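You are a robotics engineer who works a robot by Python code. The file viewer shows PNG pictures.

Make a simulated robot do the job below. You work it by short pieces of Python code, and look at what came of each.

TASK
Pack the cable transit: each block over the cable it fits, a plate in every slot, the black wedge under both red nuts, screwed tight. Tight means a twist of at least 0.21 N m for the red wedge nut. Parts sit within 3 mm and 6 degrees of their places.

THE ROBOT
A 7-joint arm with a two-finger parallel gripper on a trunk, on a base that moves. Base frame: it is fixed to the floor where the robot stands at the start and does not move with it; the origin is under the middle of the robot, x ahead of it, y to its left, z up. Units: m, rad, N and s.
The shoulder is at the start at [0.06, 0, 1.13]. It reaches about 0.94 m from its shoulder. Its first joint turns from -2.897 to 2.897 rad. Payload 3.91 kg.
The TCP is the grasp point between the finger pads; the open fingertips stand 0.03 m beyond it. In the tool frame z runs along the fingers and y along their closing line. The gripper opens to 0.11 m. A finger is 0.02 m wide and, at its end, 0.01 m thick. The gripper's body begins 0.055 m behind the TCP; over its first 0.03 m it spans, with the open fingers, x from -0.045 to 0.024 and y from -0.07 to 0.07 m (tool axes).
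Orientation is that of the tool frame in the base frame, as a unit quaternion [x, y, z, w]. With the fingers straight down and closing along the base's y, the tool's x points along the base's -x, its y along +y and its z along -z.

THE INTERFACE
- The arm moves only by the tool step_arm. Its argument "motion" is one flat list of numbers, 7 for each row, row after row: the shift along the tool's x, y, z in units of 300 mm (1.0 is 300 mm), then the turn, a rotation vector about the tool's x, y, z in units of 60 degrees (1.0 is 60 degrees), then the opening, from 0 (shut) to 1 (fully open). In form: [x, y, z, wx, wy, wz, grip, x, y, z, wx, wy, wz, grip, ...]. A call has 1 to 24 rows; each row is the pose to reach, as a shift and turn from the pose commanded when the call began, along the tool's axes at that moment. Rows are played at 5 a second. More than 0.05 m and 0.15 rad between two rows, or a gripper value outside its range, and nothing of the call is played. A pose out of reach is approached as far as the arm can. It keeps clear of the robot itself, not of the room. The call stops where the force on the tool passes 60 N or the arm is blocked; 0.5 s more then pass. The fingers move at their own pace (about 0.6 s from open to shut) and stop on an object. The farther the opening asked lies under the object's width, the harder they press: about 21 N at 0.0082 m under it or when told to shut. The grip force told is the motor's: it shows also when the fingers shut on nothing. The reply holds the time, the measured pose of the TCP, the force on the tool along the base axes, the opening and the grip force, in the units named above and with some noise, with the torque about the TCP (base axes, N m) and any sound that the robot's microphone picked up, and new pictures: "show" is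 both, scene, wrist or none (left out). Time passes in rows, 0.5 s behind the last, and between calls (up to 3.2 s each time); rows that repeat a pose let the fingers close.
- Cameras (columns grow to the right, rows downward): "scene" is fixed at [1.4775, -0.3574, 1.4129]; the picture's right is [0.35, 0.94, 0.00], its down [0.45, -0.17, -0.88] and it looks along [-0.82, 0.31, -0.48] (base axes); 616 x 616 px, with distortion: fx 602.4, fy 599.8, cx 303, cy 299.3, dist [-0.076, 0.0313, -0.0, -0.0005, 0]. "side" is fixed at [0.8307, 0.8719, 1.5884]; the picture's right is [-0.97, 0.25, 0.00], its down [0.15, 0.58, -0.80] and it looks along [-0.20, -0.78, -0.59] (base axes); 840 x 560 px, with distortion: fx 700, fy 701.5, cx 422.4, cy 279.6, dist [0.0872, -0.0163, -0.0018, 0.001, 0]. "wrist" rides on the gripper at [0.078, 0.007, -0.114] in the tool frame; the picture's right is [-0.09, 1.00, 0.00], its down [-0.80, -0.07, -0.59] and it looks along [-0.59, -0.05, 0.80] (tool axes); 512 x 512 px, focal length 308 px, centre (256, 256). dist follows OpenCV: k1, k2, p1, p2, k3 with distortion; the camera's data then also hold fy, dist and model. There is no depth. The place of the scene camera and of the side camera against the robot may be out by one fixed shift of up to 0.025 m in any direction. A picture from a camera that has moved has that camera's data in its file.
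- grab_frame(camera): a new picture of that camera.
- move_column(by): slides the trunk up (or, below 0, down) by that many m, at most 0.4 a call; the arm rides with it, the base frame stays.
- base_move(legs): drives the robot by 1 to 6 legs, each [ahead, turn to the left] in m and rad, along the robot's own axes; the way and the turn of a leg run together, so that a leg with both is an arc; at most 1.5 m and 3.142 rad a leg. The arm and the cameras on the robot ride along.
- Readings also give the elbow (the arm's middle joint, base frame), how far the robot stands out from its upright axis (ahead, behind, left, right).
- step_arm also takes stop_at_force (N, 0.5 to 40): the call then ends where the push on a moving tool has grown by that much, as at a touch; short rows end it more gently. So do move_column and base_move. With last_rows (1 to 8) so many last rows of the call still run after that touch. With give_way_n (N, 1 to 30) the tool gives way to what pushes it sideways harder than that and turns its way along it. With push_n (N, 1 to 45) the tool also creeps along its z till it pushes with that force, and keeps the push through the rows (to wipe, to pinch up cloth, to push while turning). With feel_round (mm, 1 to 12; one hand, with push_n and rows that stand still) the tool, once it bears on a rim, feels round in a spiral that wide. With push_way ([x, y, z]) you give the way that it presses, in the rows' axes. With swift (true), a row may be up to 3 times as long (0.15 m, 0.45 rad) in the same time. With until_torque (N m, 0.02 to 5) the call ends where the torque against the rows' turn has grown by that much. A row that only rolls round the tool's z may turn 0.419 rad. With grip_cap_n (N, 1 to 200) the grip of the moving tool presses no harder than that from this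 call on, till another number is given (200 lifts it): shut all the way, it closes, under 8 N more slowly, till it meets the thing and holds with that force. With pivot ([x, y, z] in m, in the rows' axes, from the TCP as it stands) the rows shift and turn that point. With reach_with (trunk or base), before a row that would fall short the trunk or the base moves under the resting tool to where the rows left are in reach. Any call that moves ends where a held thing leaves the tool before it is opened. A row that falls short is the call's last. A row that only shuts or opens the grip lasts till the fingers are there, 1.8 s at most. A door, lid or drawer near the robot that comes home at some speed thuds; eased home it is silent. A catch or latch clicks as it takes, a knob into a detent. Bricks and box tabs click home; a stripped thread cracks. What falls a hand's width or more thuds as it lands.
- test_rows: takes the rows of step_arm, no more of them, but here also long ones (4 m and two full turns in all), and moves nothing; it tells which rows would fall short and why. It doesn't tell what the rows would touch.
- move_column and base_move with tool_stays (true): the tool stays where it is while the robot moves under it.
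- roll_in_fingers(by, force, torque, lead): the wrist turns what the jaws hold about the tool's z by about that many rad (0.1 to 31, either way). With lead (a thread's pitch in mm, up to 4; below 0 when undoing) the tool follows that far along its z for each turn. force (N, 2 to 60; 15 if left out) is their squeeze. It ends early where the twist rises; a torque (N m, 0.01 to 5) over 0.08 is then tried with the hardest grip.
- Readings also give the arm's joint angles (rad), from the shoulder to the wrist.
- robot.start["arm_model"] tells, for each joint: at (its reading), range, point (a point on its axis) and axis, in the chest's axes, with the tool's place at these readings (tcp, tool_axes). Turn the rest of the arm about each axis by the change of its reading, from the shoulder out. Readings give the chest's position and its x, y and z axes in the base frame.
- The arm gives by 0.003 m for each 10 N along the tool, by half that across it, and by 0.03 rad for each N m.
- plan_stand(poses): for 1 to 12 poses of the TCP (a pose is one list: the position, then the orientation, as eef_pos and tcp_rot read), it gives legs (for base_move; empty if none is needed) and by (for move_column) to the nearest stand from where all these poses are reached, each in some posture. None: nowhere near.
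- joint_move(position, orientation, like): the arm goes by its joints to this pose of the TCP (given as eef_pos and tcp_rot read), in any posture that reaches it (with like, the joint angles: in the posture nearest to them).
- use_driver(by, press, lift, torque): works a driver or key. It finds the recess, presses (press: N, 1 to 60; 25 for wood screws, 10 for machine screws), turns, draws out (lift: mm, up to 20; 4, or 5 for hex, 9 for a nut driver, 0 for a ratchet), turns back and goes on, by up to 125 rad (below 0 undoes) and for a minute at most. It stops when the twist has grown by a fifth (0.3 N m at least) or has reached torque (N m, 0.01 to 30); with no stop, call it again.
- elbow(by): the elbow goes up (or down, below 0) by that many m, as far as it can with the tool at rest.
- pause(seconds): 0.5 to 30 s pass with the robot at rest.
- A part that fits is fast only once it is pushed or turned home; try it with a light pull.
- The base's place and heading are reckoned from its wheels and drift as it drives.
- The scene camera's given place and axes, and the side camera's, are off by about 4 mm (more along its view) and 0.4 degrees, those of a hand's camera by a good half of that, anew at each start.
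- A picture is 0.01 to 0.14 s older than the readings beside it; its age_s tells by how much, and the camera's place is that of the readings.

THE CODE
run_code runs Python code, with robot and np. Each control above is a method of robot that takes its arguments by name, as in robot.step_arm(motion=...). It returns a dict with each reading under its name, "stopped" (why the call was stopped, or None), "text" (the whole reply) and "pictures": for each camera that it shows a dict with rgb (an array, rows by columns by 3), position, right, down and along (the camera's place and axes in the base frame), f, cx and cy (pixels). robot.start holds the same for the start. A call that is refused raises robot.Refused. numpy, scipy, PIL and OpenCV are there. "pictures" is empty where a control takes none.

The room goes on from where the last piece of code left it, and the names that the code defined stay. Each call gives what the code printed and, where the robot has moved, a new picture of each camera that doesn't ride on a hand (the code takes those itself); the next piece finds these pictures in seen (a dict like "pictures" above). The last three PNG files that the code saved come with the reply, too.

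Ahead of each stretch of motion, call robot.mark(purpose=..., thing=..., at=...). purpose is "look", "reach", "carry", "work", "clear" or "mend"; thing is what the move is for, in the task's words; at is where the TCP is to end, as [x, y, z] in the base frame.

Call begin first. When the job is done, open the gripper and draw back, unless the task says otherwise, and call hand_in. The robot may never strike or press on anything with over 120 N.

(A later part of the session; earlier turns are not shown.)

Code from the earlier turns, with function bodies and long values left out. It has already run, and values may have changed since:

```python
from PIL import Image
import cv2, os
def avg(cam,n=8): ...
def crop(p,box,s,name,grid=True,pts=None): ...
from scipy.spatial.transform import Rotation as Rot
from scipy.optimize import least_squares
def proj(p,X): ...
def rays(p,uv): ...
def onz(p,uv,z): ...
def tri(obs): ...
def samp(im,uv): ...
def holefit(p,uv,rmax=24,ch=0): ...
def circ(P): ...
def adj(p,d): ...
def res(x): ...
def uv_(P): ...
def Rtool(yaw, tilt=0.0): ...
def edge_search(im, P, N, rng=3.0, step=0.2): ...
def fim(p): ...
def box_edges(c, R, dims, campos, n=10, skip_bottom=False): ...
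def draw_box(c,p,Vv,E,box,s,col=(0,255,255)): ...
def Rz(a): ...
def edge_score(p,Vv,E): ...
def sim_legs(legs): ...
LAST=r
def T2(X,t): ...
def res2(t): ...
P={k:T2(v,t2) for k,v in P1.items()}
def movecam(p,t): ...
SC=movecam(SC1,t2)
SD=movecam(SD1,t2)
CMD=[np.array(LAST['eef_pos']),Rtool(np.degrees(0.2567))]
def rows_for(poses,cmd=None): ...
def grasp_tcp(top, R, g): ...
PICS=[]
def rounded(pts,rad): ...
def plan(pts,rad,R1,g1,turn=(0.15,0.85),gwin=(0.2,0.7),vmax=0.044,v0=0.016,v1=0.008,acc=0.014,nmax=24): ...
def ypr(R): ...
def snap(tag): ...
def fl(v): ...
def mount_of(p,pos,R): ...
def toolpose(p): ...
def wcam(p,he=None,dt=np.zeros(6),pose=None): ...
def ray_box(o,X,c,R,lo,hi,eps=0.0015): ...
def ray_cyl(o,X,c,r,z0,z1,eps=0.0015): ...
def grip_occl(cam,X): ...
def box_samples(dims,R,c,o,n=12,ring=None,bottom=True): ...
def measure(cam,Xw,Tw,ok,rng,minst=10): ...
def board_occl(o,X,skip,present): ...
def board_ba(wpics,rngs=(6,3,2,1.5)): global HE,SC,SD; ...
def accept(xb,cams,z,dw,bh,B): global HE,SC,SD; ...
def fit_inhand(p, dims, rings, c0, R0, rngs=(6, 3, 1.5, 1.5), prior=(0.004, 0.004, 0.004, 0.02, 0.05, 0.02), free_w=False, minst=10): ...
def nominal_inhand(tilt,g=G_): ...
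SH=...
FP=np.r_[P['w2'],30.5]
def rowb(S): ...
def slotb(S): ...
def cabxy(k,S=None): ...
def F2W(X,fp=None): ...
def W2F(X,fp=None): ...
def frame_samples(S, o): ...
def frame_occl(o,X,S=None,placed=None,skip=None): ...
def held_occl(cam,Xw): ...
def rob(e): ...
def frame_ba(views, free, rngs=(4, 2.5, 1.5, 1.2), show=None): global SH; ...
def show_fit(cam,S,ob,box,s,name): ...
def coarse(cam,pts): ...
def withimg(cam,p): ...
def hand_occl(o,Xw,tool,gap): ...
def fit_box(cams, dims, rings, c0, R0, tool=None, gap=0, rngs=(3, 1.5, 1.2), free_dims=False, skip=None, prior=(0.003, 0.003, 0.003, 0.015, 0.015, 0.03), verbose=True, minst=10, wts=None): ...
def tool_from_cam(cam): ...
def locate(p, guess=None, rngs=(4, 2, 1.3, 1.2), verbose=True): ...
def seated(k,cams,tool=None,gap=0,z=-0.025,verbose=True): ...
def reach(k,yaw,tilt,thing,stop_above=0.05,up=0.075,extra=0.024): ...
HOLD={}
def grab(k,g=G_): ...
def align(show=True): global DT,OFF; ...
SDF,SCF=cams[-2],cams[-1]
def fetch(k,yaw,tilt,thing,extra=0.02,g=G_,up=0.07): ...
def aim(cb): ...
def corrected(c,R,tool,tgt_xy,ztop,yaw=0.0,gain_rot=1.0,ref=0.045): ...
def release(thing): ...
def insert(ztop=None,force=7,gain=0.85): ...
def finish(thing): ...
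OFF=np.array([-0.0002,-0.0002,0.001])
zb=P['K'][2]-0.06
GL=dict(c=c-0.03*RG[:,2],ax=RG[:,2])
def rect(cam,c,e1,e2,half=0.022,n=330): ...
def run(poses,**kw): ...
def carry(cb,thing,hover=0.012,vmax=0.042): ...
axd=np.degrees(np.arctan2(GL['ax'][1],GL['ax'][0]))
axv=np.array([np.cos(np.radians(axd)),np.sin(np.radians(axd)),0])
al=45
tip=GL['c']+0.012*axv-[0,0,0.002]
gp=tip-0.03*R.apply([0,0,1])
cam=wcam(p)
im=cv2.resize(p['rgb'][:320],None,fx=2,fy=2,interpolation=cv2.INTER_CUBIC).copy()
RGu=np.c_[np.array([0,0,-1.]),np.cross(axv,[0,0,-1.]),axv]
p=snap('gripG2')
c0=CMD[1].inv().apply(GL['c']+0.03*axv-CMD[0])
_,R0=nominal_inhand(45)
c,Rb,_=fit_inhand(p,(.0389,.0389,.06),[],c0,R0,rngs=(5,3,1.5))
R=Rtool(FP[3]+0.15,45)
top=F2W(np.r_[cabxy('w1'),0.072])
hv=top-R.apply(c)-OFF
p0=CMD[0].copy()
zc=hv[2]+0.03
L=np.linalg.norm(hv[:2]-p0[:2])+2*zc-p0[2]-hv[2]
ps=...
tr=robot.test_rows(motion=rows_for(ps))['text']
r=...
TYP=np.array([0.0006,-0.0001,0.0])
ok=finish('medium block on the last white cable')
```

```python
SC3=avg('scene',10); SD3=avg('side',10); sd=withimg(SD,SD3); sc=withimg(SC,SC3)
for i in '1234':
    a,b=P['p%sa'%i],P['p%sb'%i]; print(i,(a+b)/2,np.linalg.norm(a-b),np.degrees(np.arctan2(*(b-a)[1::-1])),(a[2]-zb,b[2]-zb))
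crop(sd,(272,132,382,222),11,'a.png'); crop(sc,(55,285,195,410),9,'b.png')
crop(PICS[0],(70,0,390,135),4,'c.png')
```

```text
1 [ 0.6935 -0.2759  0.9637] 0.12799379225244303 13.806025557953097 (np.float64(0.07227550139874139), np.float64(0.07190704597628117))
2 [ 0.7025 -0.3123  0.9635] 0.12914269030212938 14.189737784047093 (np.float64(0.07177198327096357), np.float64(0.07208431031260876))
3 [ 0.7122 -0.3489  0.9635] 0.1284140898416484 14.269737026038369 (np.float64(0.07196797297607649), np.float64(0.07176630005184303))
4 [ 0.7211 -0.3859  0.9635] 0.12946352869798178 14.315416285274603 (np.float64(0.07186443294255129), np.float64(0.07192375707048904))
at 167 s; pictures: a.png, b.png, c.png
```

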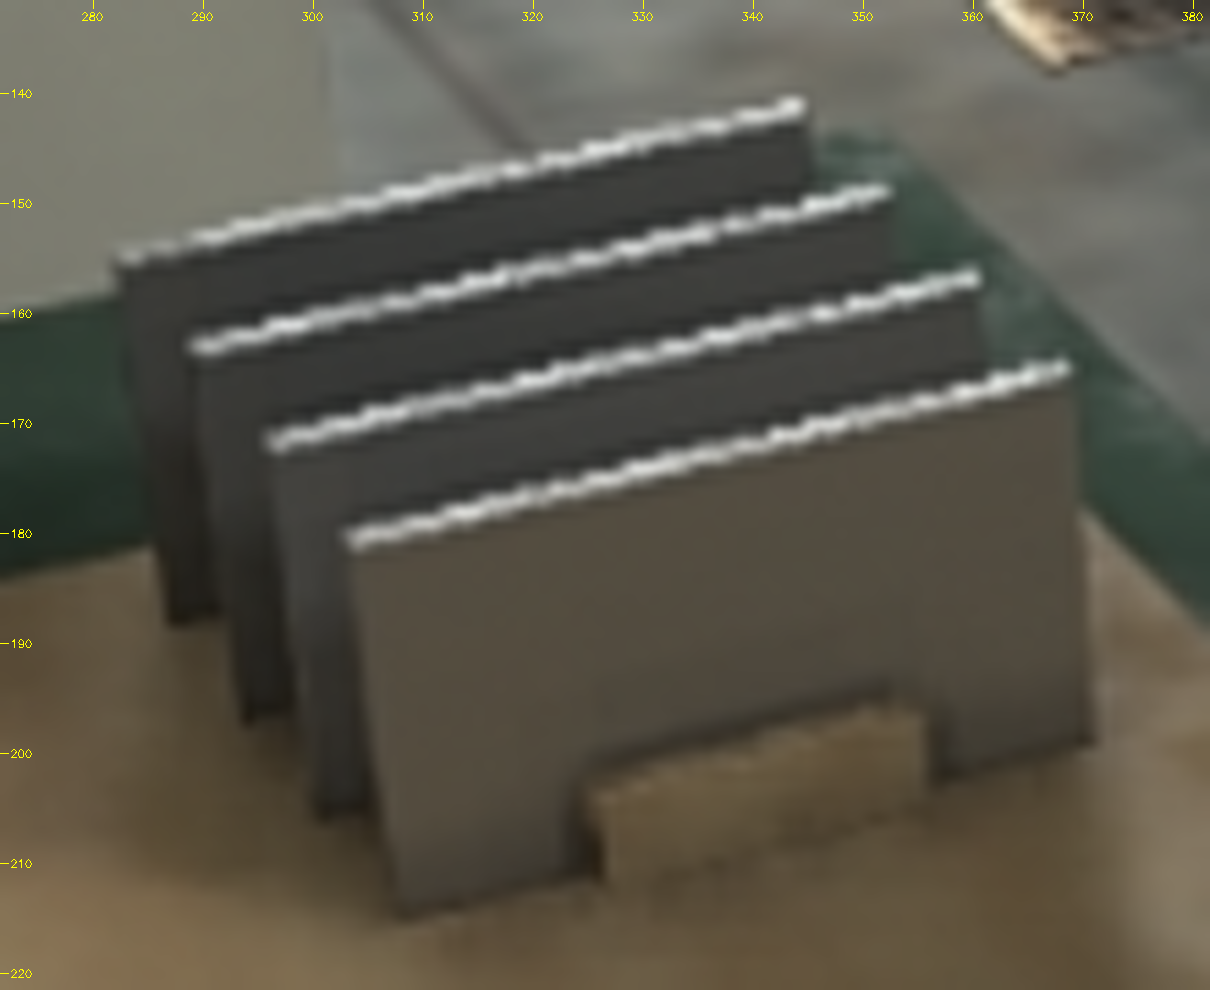

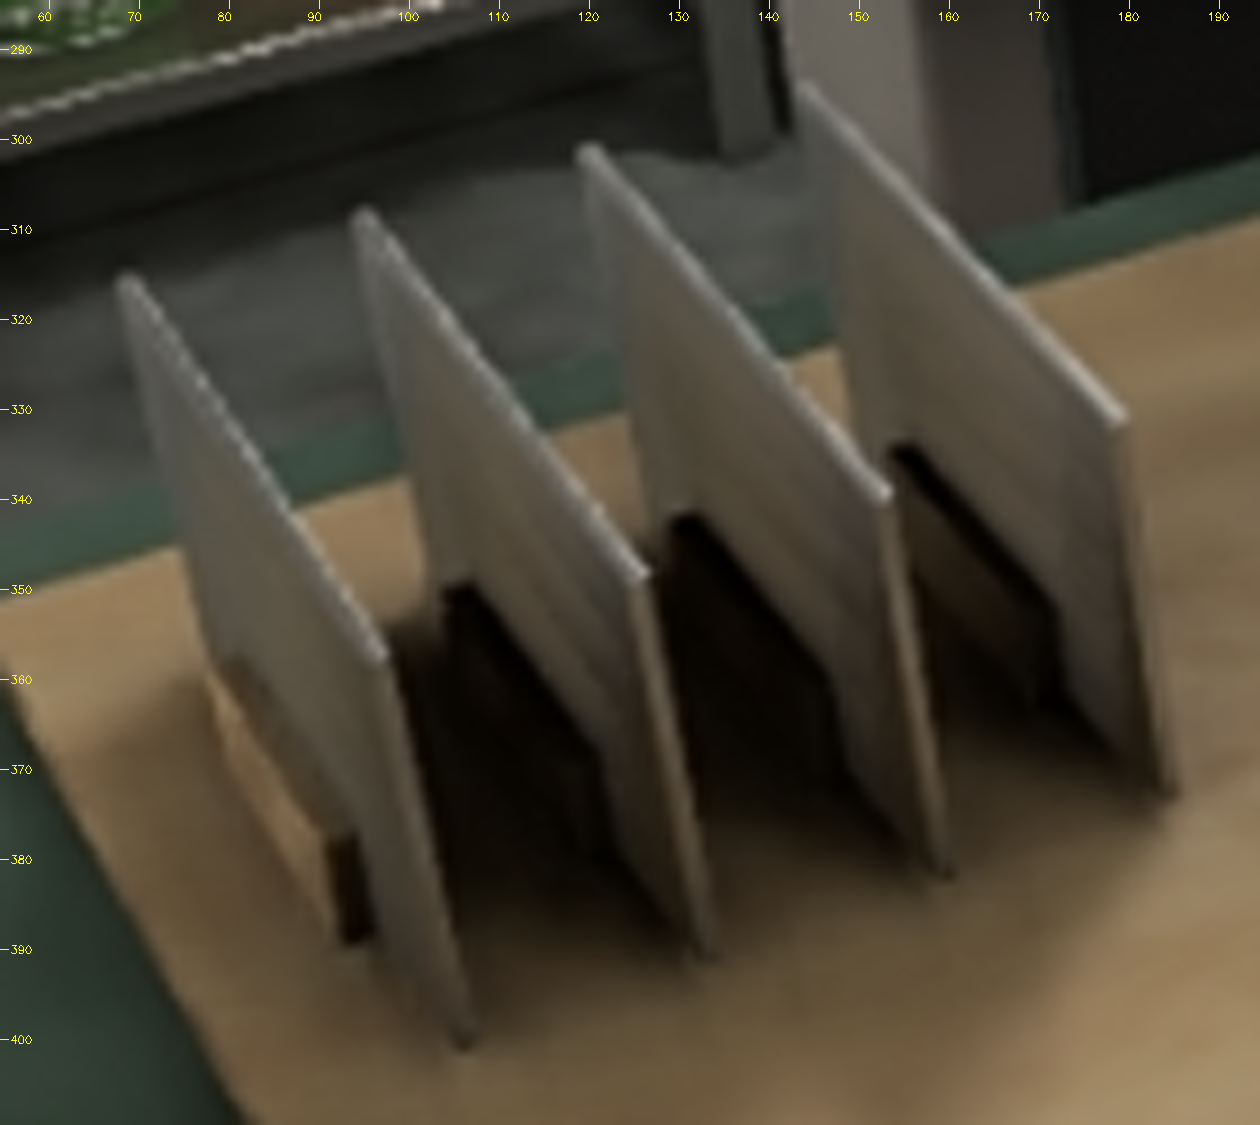

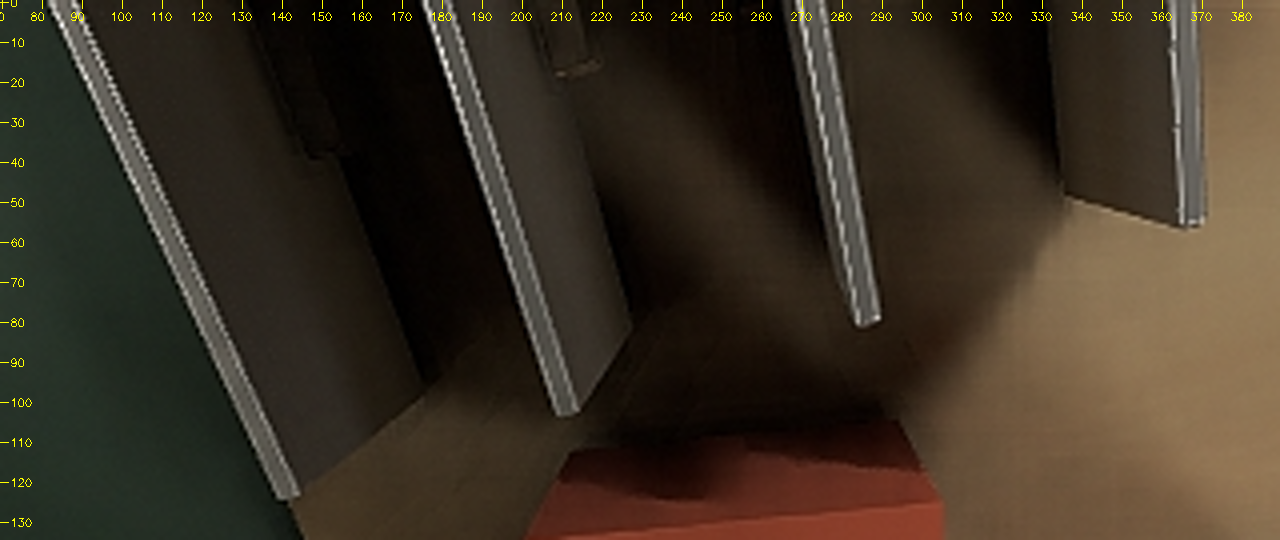

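```python
cam=wcam(PICS[0]); zt=zb+0.072; PLT={}
for i,uv in zip('4321',[(141.7,123.5),(211,102.7),(286.3,80),(367,56)]):
    e=onz(cam,uv,zt)[0]; a,b=P['p%sa'%i],P['p%sb'%i]; dv=Rz(14.25)[:,0]; c1=e-0.0645*dv; c2=np.r_[((a+b)/2)[:2],zt]; print(i,((c1-c2)@Rz(14.25)*1000).round(1)); PLT[i]=(c1+c2)/2
GP_=0.019
def reach_plate(i,up=0.07,close=False):
    R=Rtool(14.25); gp=grasp_tcp(PLT[i],R,GP_); p0=CMD[0].copy(); zc=max(p0[2]+up,gp[2]+0.075)
    robot.mark(purpose='reach',thing='plate',at=fl(gp))
    L=np.linalg.norm(gp[:2]-p0[:2])+2*zc-p0[2]-gp[2]
    ps=plan([np.r_[p0[:2],zc],np.r_[gp[:2],zc],gp],[(zc-p0[2]-0.03,0.07),(0.08,zc-gp[2]-0.042)],R,0.02/0.11,turn=(0.05/L,1-0.10/L),gwin=(0.06/L,1),vmax=0.049,v0=0.018,v1=0.003,acc=0.013)
    tr=robot.test_rows(motion=rows_for(ps))['text']; assert 'every row' in tr,tr
    if close and len(ps)<24: ps=ps+[(gp,R,0.0)]
    return run(ps)
r=reach_plate('1'); print(r['joint angles'])
p=snap('preP1'); cam=wcam(p); im=cv2.resize(p['rgb'][:320],None,fx=2,fy=2,interpolation=cv2.INTER_CUBIC).copy()
for i in '123': draw_box(im,cam,*box_edges(PLT[i],Rz(14.25),(.129,.003,.072),cam['position']),np.zeros(2),2)
Image.fromarray(im).save('a.png'); crop(p,(150,0,360,310),3,'b.png')
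```

```text
4 [-0.5 -1.   0. ]
3 [-0.8 -1.3  0. ]
2 [-0.2 -1.   0. ]
1 [-0.2 -0.8  0. ]
t 172.5 n 18 stop None pos [ 0.6945 -0.278   0.9739] err mm [ 1.  -1.7 -0.7] rot err deg [ 0.13 -0.1   0.  ] F [0.5, 0.0, -0.1] M [-0.01, 0.01, -0.03] gap 0.0199 0.0
    ["joints allow a turn about the tool's z of: [4.538, -3.316]"]
[0.75, 0.475, 0.131, 2.084, -0.105, 0.586, -0.536]
at 173 s; pictures: scene, side, a.png, b.png
```

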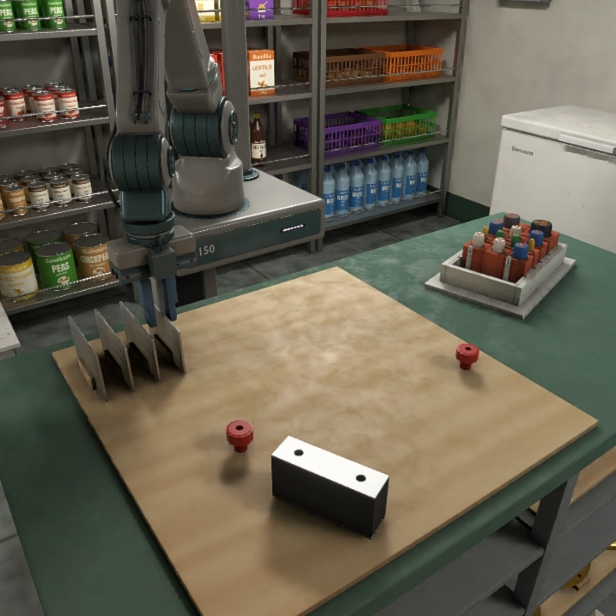

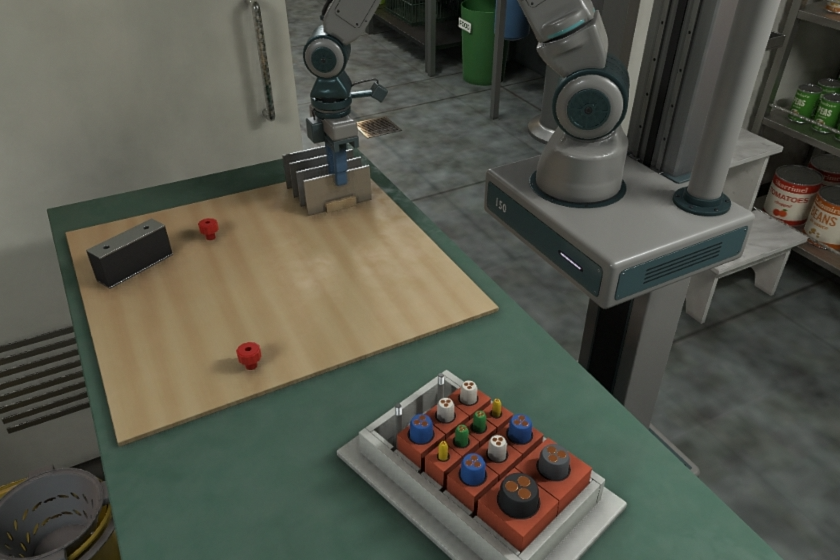

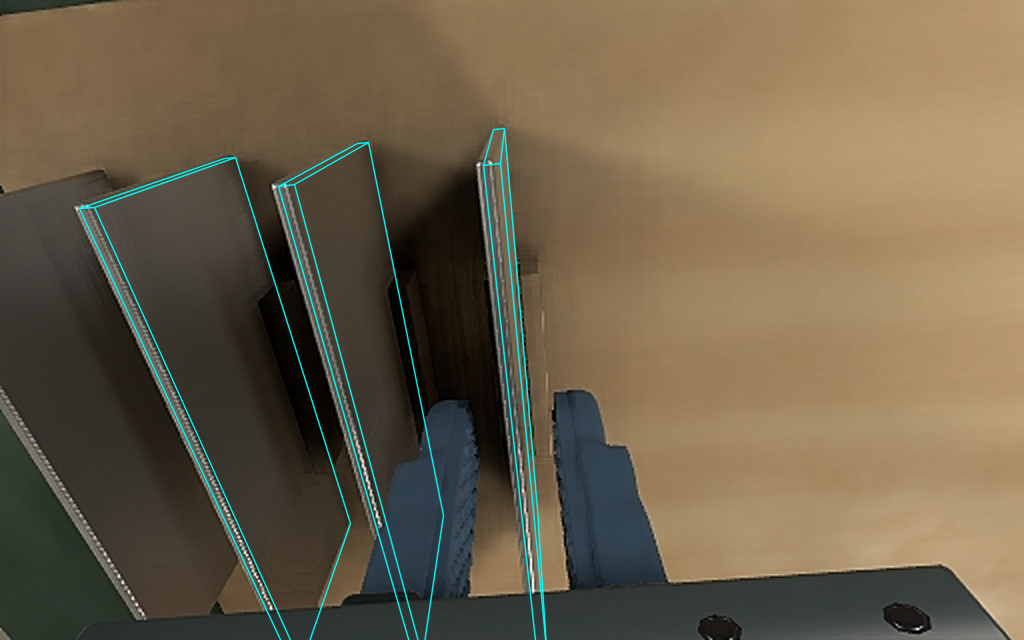

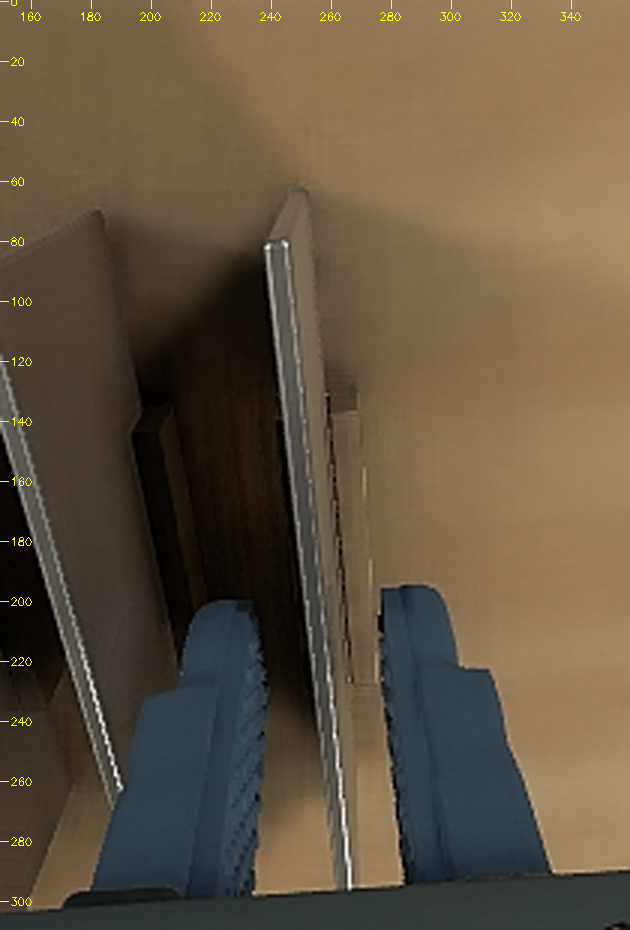

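```python
def tcam(p): return wcam(p,pose=(np.zeros(3),np.eye(3)))
print(onz(tcam(p),[(242.2,82),(263.2,290)],0.011)*1000)
r=run([(CMD[0],CMD[1],0.0)])
p=snap('gripP1'); crop(p,(205,40,305,180),8,'a.png'); crop(p,(205,170,305,310),8,'b.png')
```

```text
[[ 63.4121   0.931   11.    ]
 [-38.0568   0.3252  11.    ]]
t 173.1 n 1 stop None pos [ 0.6935 -0.2764  0.9751] err mm [ 0.  -0.1  0.5] rot err deg [0.23 0.03 0.  ] F [-0.6, 2.9, 0.5] M [0.2, 0.05, 0.01] gap 0.0031 21.2
    ['mean force: [-0.15, 0.68, -0.07]', "joints allow a turn about the tool's z of: [4.538, -3.316]"]
at 173 s; pictures: scene, side, a.png, b.png
```

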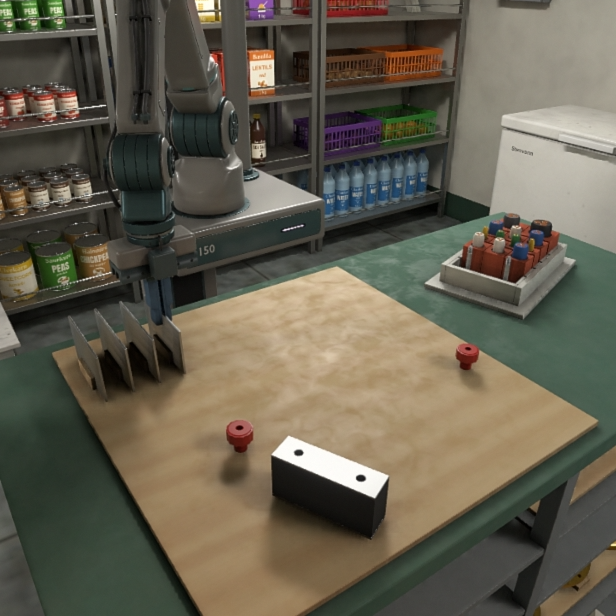

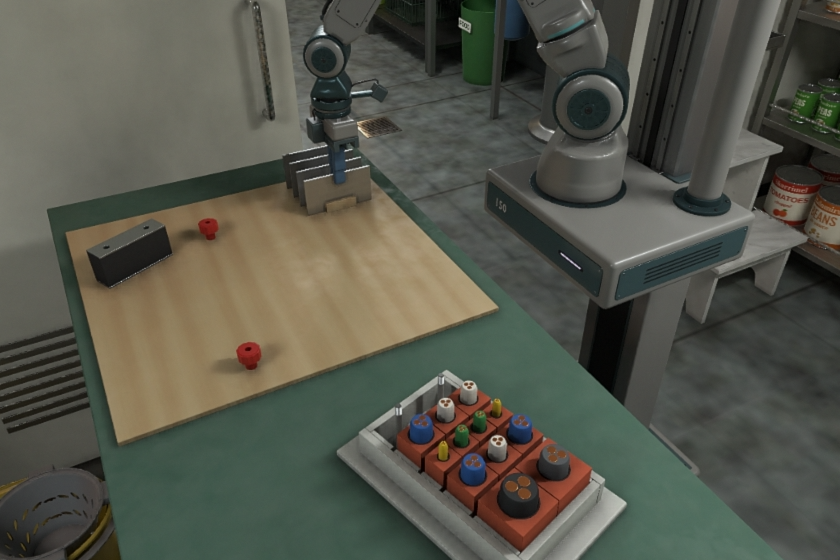

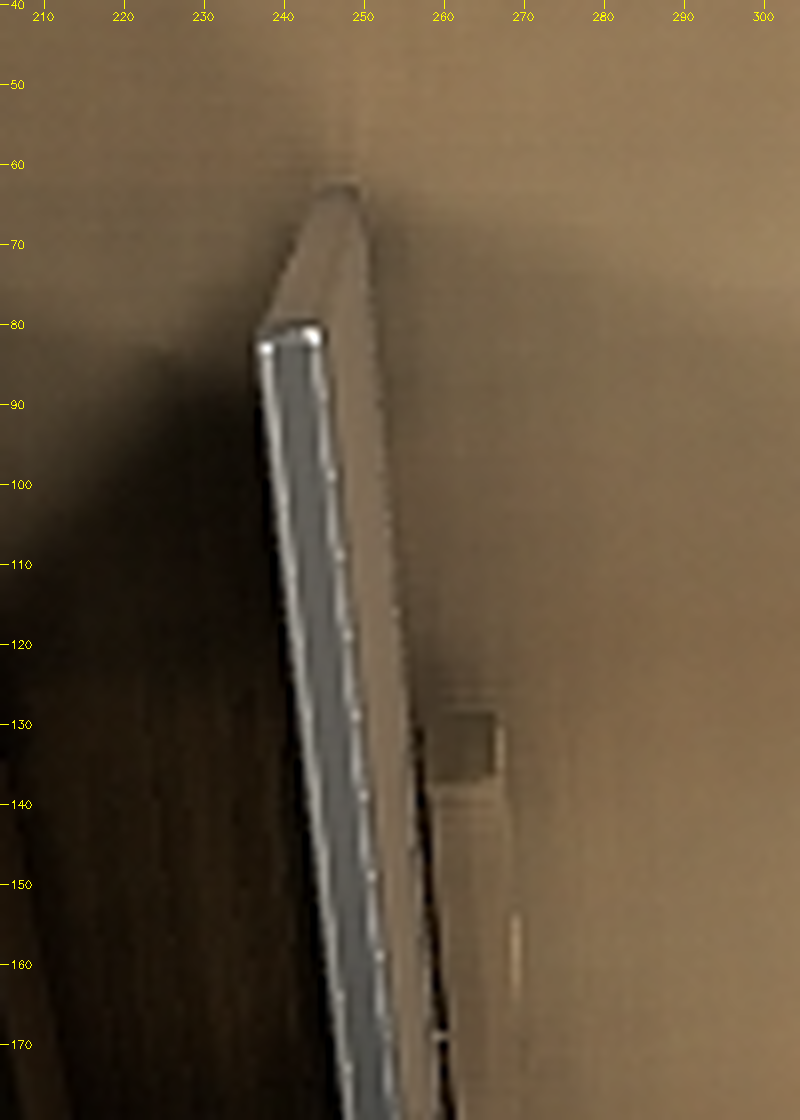

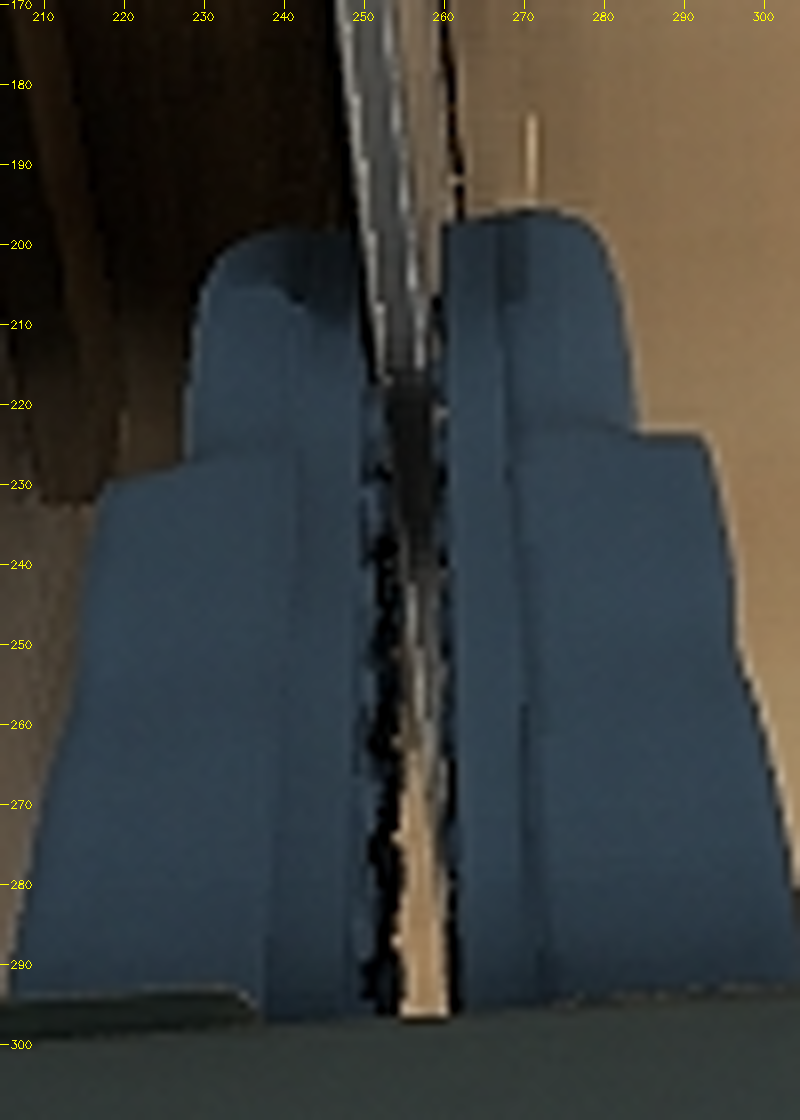

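```python
PD=(0.129,0.003,0.072)
def sil_samples(dims,R,c,o,sp=0.004,top=False):
    a,b,h=dims; ol=(o-c)@R+[0,0,h/2]; half=np.array([a,b,h])/2; X=[];T=[];W=[]
    for ax in range(3):
        i,j=[k for k in range(3) if k!=ax]
        for si in(1,-1):
            for sj in(1,-1):
                vi=si*ol[i]>half[i]; vj=sj*ol[j]>half[j]; istop=(ax==0 and sj==1)
                if not((vi!=vj) or (top and istop)): continue
                L=dims[ax]; n=max(2,int(L/sp)); s=np.linspace(-L/2+min(.003,L*.35),L/2-min(.003,L*.35),n)
                x=np.zeros((n,3)); x[:,ax]=s; x[:,i]=si*half[i]; x[:,j]=sj*half[j]; X.append(x-[0,0,h/2]); T.append(np.repeat([np.eye(3)[ax]],n,0)); W.append(np.full(n,0 if istop else(1 if ax==2 else 2)))
    return np.concatenate(X),np.concatenate(T),np.concatenate(W)
def fit_plate(cams,c0,R0,tool,gap,dims=PD,rngs=(2.5,1.5,1.2),free=False,verbose=True,prior=(.002,.0015,.002,.012,.012,.012),held=True):
    x=np.zeros(9); dims=np.array(dims)
    def pts(X,x): return (X*(1+x[6:9]/dims))@(Rot.from_rotvec(x[3:6]).as_matrix()@R0).T+c0+Rz(FP[3])@x[:3]
    for rng in rngs:
        c=c0+Rz(FP[3])@x[:3]; R=Rot.from_rotvec(x[3:6]).as_matrix()@R0; obs=[]
        for cam in cams:
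            o=np.asarray(cam['position']); wr='tool' in cam
            X,T,W=sil_samples(dims,R,c,o,0.003 if wr else 0.004,top=wr); Xw=pts(X,x)
            ok=~frame_occl(W2F(o),W2F(Xw))
            if tool is not None:
                t,Rt=tool; g=gap/2+0.017; ok&=~ray_box(o,Xw,t,Rt,np.array([-.013,-g,-.06]),np.array([.013,g,.033]),eps=-0.002)
                if not wr: ok&=~hand_occl(o,Xw,tool,gap)
            if wr: q0=proj(cam,Xw); ok&=q0[:,1]<312-(q0[:,0]-40)*29/430-4
            idx,q,N=measure(cam,Xw,T@R.T,ok,rng if wr else min(rng,1.8),10); obs.append((X[idx],W[idx],q,N))
        def f(x,raw=False):
            r=[((proj(cam,pts(X,x))-q)*N).sum(1) if len(X) else np.zeros(0) for cam,(X,W,q,N) in zip(cams,obs)]
            if raw: return r
            return np.concatenate([rob(e/0.35) for e in r]+[x[:6]/np.array(prior),x[6:9]/np.array([0.002,0.0005,0.002] if free else [1e-5]*3)])
        x=least_squares(f,x,x_scale='jac').x
    c=c0+Rz(FP[3])@x[:3]; R=Rot.from_rotvec(x[3:6]).as_matrix()@R0
    if verbose: print('  plate top',(W2F(c)*1000).round(2),'bot',(W2F(c-dims[2]*R[:,2])*1000).round(2),'rot',np.degrees(Rot.from_matrix(Rz(FP[3]).T@R).as_rotvec()).round(2),[(len(e),round(float(1.48*np.median(np.abs(e))),2)) for e in f(x,True) if len(e)],((dims+x[6:9])*1000).round(2) if free else '')
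    return c,R,obs
SLOT=np.array(slotb(SH))/1000; print(SLOT)
def carry_plate(si,bot=-0.008):
    c,Rb=nominal_inhand(0,GP_); c=c+[0,0.0004,0]; HOLD.update(c=c,Rb=Rb,si=si)
    R=Rtool(FP[3]+0.15); hv=F2W([0,SLOT[si],bot+0.072])-R.apply(c)-OFF
    robot.mark(purpose='carry',thing='plate into its slot',at=fl(hv-[0,0,0.047]))
    p0=CMD[0].copy(); zc=hv[2]+0.045; L=np.linalg.norm(hv[:2]-p0[:2])+2*zc-p0[2]-hv[2]
    ps=plan([np.r_[p0[:2],zc],np.r_[hv[:2],zc],hv],[(zc-p0[2]-HOLD.get('lift',0.04),0.09),(0.08,0.028)],R,0.0,turn=(0.11/L,1-0.06/L),vmax=0.046,v0=0.012,v1=0.010,acc=0.013)
    r=run(ps); assert r['stopped'] is None; return r
def align_plate():
    global OFF
    p=snap('hovP'); p['held']=(HOLD['c'],HOLD['Rb'],PD); cam=locate(p); tl=cam['tool']; p['loc']=cam
    sd=withimg(SDF,avg('side',4)); sc=withimg(SCF,avg('scene',4)); c0,R0=tl[0]+tl[1]@HOLD['c'],tl[1]@HOLD['Rb']
    print('  slot b',round(SLOT[HOLD['si']]*1000,2),'nominal top',(W2F(c0)*1000).round(2),np.degrees(Rot.from_matrix(Rz(FP[3]).T@R0).as_rotvec()).round(2))
    fit_plate([cam],c0,R0,tl,p['gap']); fit_plate([sd,sc],c0,R0,tl,p['gap']); fit_plate([cam,sd,sc],c0,R0,tl,p['gap'],free=True)
    c1,R1,obs=fit_plate([cam,sd,sc],c0,R0,tl,p['gap']); HOLD.update(cw=c1,Rw=R1,tool=tl); OFF=0.5*OFF+0.5*cam['dcmd'][:3]
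    for cm,ob,box,s,nm in((cam,obs[0],(130,0,390,310),4,'a.png'),(sd,obs[1],(380,330,600,540),5,'b.png')):
        box=np.array(box); im=cv2.resize(cm['rgb'][box[1]:box[3],box[0]:box[2]],None,fx=s,fy=s,interpolation=cv2.INTER_CUBIC).copy()
        for a,b in zip(proj(cm,ob[0]@R1.T+c1),ob[2]): cv2.circle(im,tuple(((a-box[:2]+.5)*s).astype(int)),1,(0,255,255) if np.linalg.norm(a-b)<1.0 else (255,0,255),-1)
        Image.fromarray(im).save(nm)
carry_plate(3); align_plate()
```

```text
[-0.0222  0.0222  0.0567  0.1012]
t 177.8 n 21 stop None pos [0.6043 0.4171 1.0469] err mm [-0.2 -2.6 -2.1] rot err deg [-0.05 -0.25 -0.05] F [0.0, -0.7, -3.1] M [0.02, 0.01, 0.03] gap 0.0031 21.2
    ["joints allow a turn about the tool's z of: [2.967, -4.189]"]
  loc n 385 med 0.28 inl 0.93 d [-1.4 -0.6 -0.   2.2 -3.5  0.6] tool-cmd [-0.7 -1.1  0.3 -1.4 -5.  -2.5] tool-meas [-0.5  1.4  2.3]
  slot b 101.21 nominal top [ -1.47 100.65  62.66] [-0.21 -0.2   0.01]
  plate top [ -0.24 100.27  61.  ] bot [ -0.57 100.37 -11.  ] rot [ 0.07  0.27 -0.19] [(82, 0.19)] 
  plate top [-0.52 99.68 60.85] bot [  0.4   99.29 -11.14] rot [-0.32 -0.73  0.37] [(64, 0.25), (75, 0.33)] 
  plate top [ -0.17 100.21  60.04] bot [ -0.25 100.47 -11.96] rot [ 0.21  0.06 -0.18] [(81, 0.26), (65, 0.28), (75, 0.23)] [129.75   2.73  69.15]
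  plate top [ -0.26 100.14  62.06] bot [ -0.5  100.16  -9.94] rot [ 0.02  0.19 -0.37] [(80, 0.39), (64, 0.38), (73, 0.54)]
at 178 s; pictures: scene, side, a.png, b.png
```

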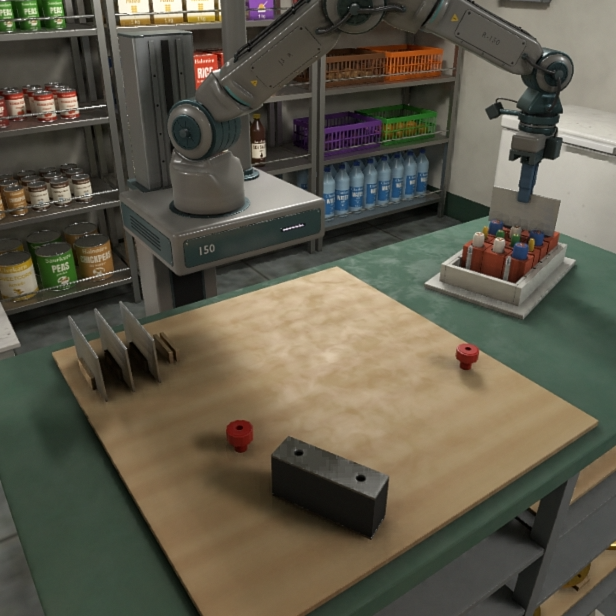

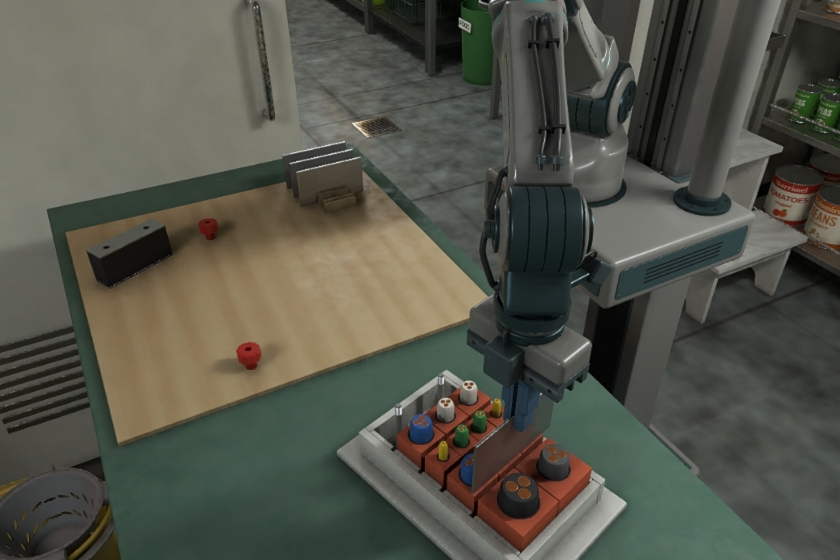

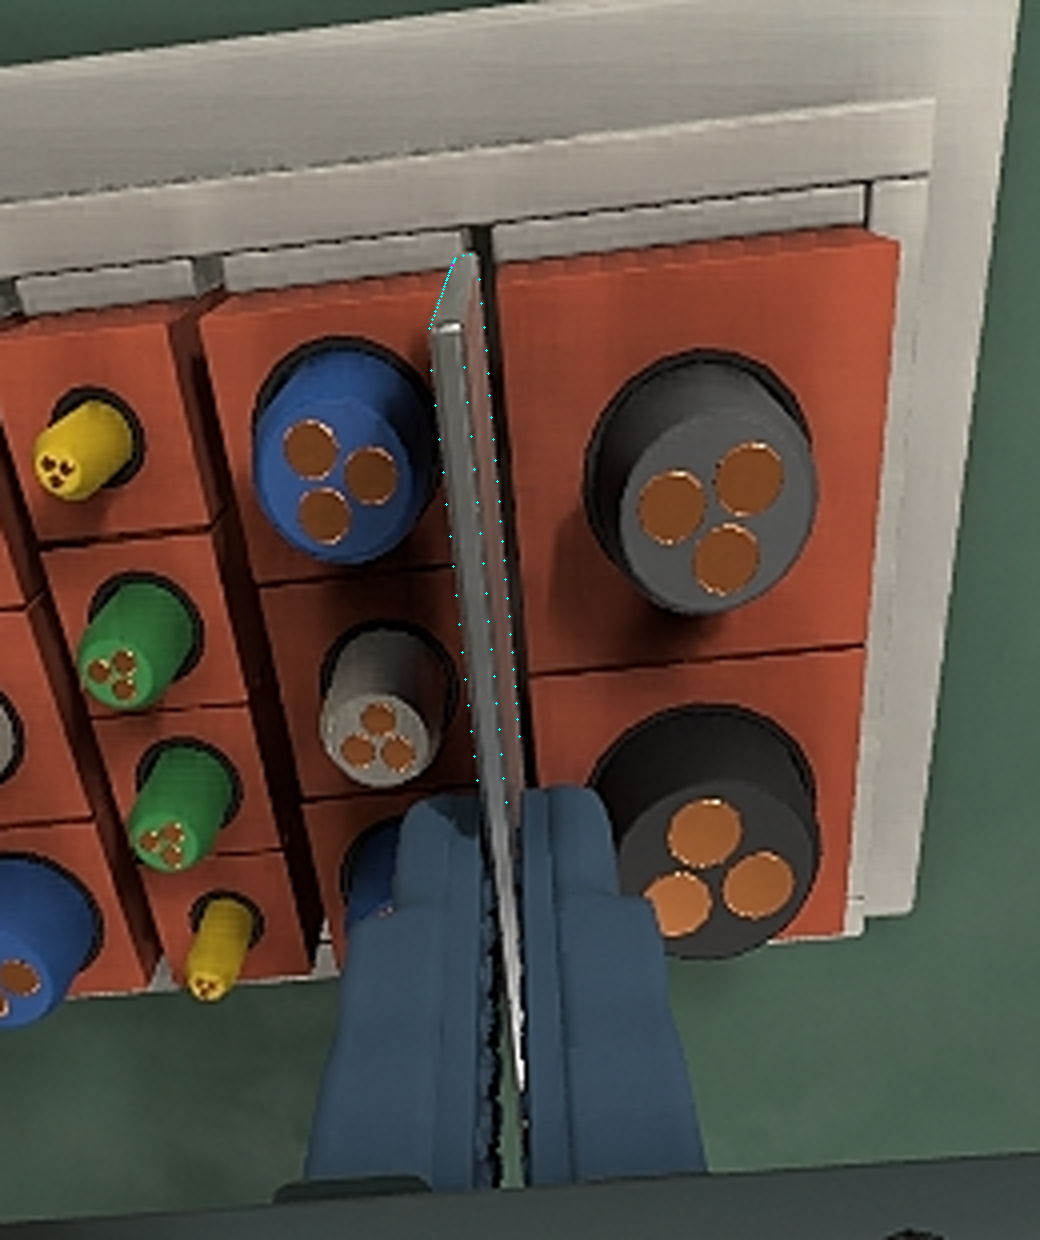

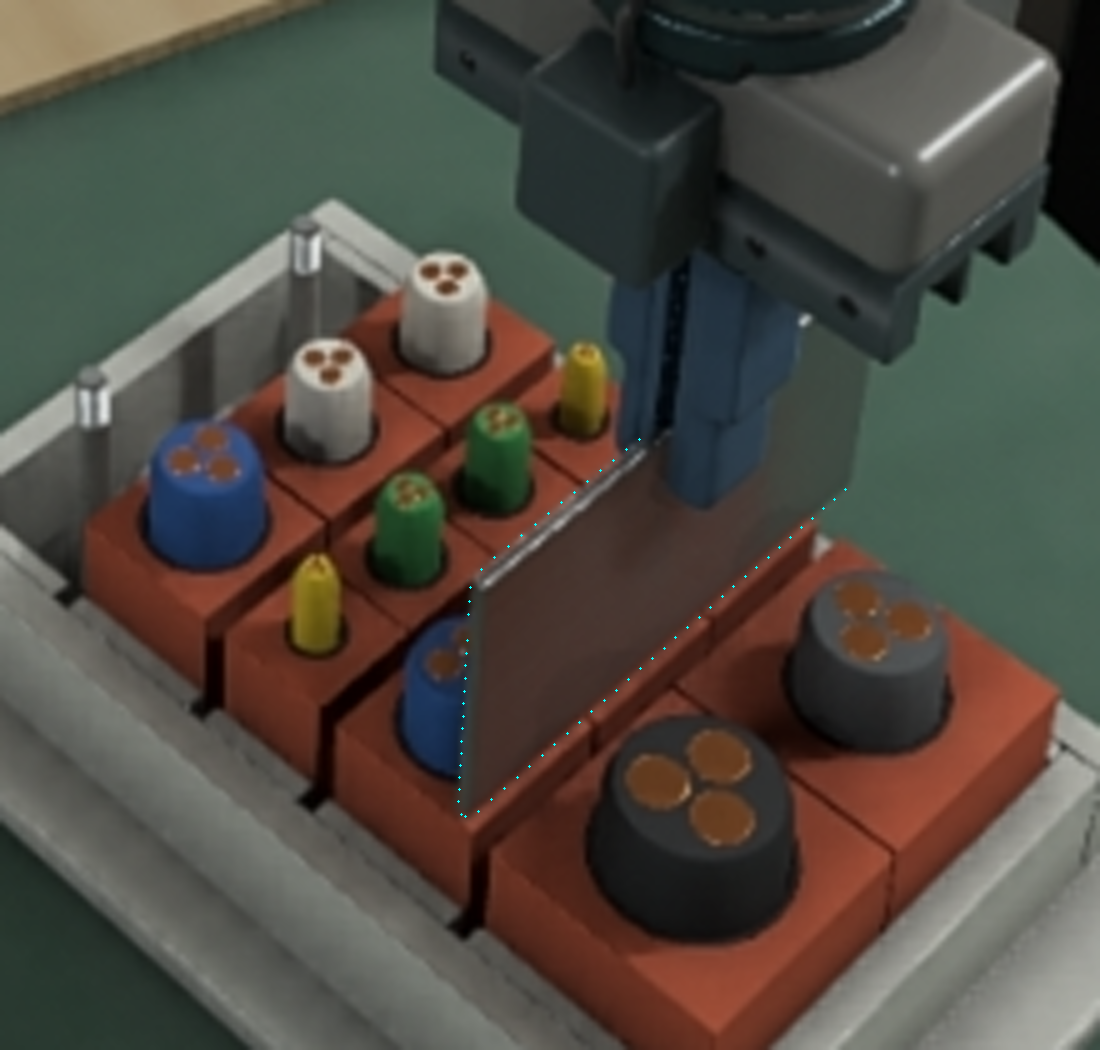

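```python
PD=(0.1294,0.0029,0.070); fit_plate.__defaults__=(PD,)+fit_plate.__defaults__[1:]
cam=PICS[-1]['loc']; tl=cam['tool']; sd=withimg(SDF,avg('side',4)); sc=withimg(SCF,avg('scene',4))
c1,R1,obs=fit_plate([cam,sd,sc],tl[0]+tl[1]@(HOLD['c']+[0,0,0.002]),tl[1]@HOLD['Rb'],tl,0.0031); HOLD.update(cw=c1,Rw=R1)
def insert_plate(zf=-0.0035,db=0.0,force=6):
    c,R,tl=HOLD['cw'],HOLD['Rw'],HOLD['tool']; xy=np.array([0,SLOT[HOLD['si']]+db])
    depth=W2F(c)[2]-W2F(tl[0]+0.03*tl[1][:,2])[2]; z0=W2F(c)[2]
    pa,Ra=corrected(c,R,tl,xy,z0-0.003,gain_rot=0.8,ref=0.06); pb,_=corrected(c,R,tl,xy,zf+depth,gain_rot=0.8,ref=0.06)
    d=0.4*((tl[0]-CMD[0])-TYP)*[1,1,0]; pa=pa+d; pb=pb+d
    print('  corr',((pa-CMD[0])@Rz(FP[3])*1000).round(1),'depth',round(depth*1000,1))
    r=run([(pa,Ra,0.0)]+[(pa+(pb-pa)*s,Ra,0.0) for s in np.linspace(0,1,7)[1:]],stop_at_force=force)
    return r['stopped'] is None and np.linalg.norm(r['contact_force'][:2])<5 and r['contact_force'][2]<2
TYP=np.array([-0.0001,-0.0006,0.0])
ok=insert_plate(); print(ok)
p=snap('inP'); crop(p,(100,0,420,310),3,'a.png'); crop(avg('side',2),(400,380,620,560),5,'b.png')
```

```text
plate top [ -0.22 100.17  60.59] bot [ -0.21 100.32  -9.41] rot [ 0.12 -0.01 -0.25] [(81, 0.27), (64, 0.33), (71, 0.3)] 
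  corr [-0.1  1.  -3. ] depth 16.9
t 180.3 n 7 stop None pos [0.6043 0.4188 1.0011] err mm [ 0.4 -1.7 -0.7] rot err deg [ 0.01 -0.09 -0.11] F [0.7, -0.4, -2.1] M [-0.03, -0.05, 0.02] gap 0.0031 20.3
    ["joints allow a turn about the tool's z of: [2.967, -4.189]"]
True
at 180 s; pictures: scene, side, a.png, b.png
```

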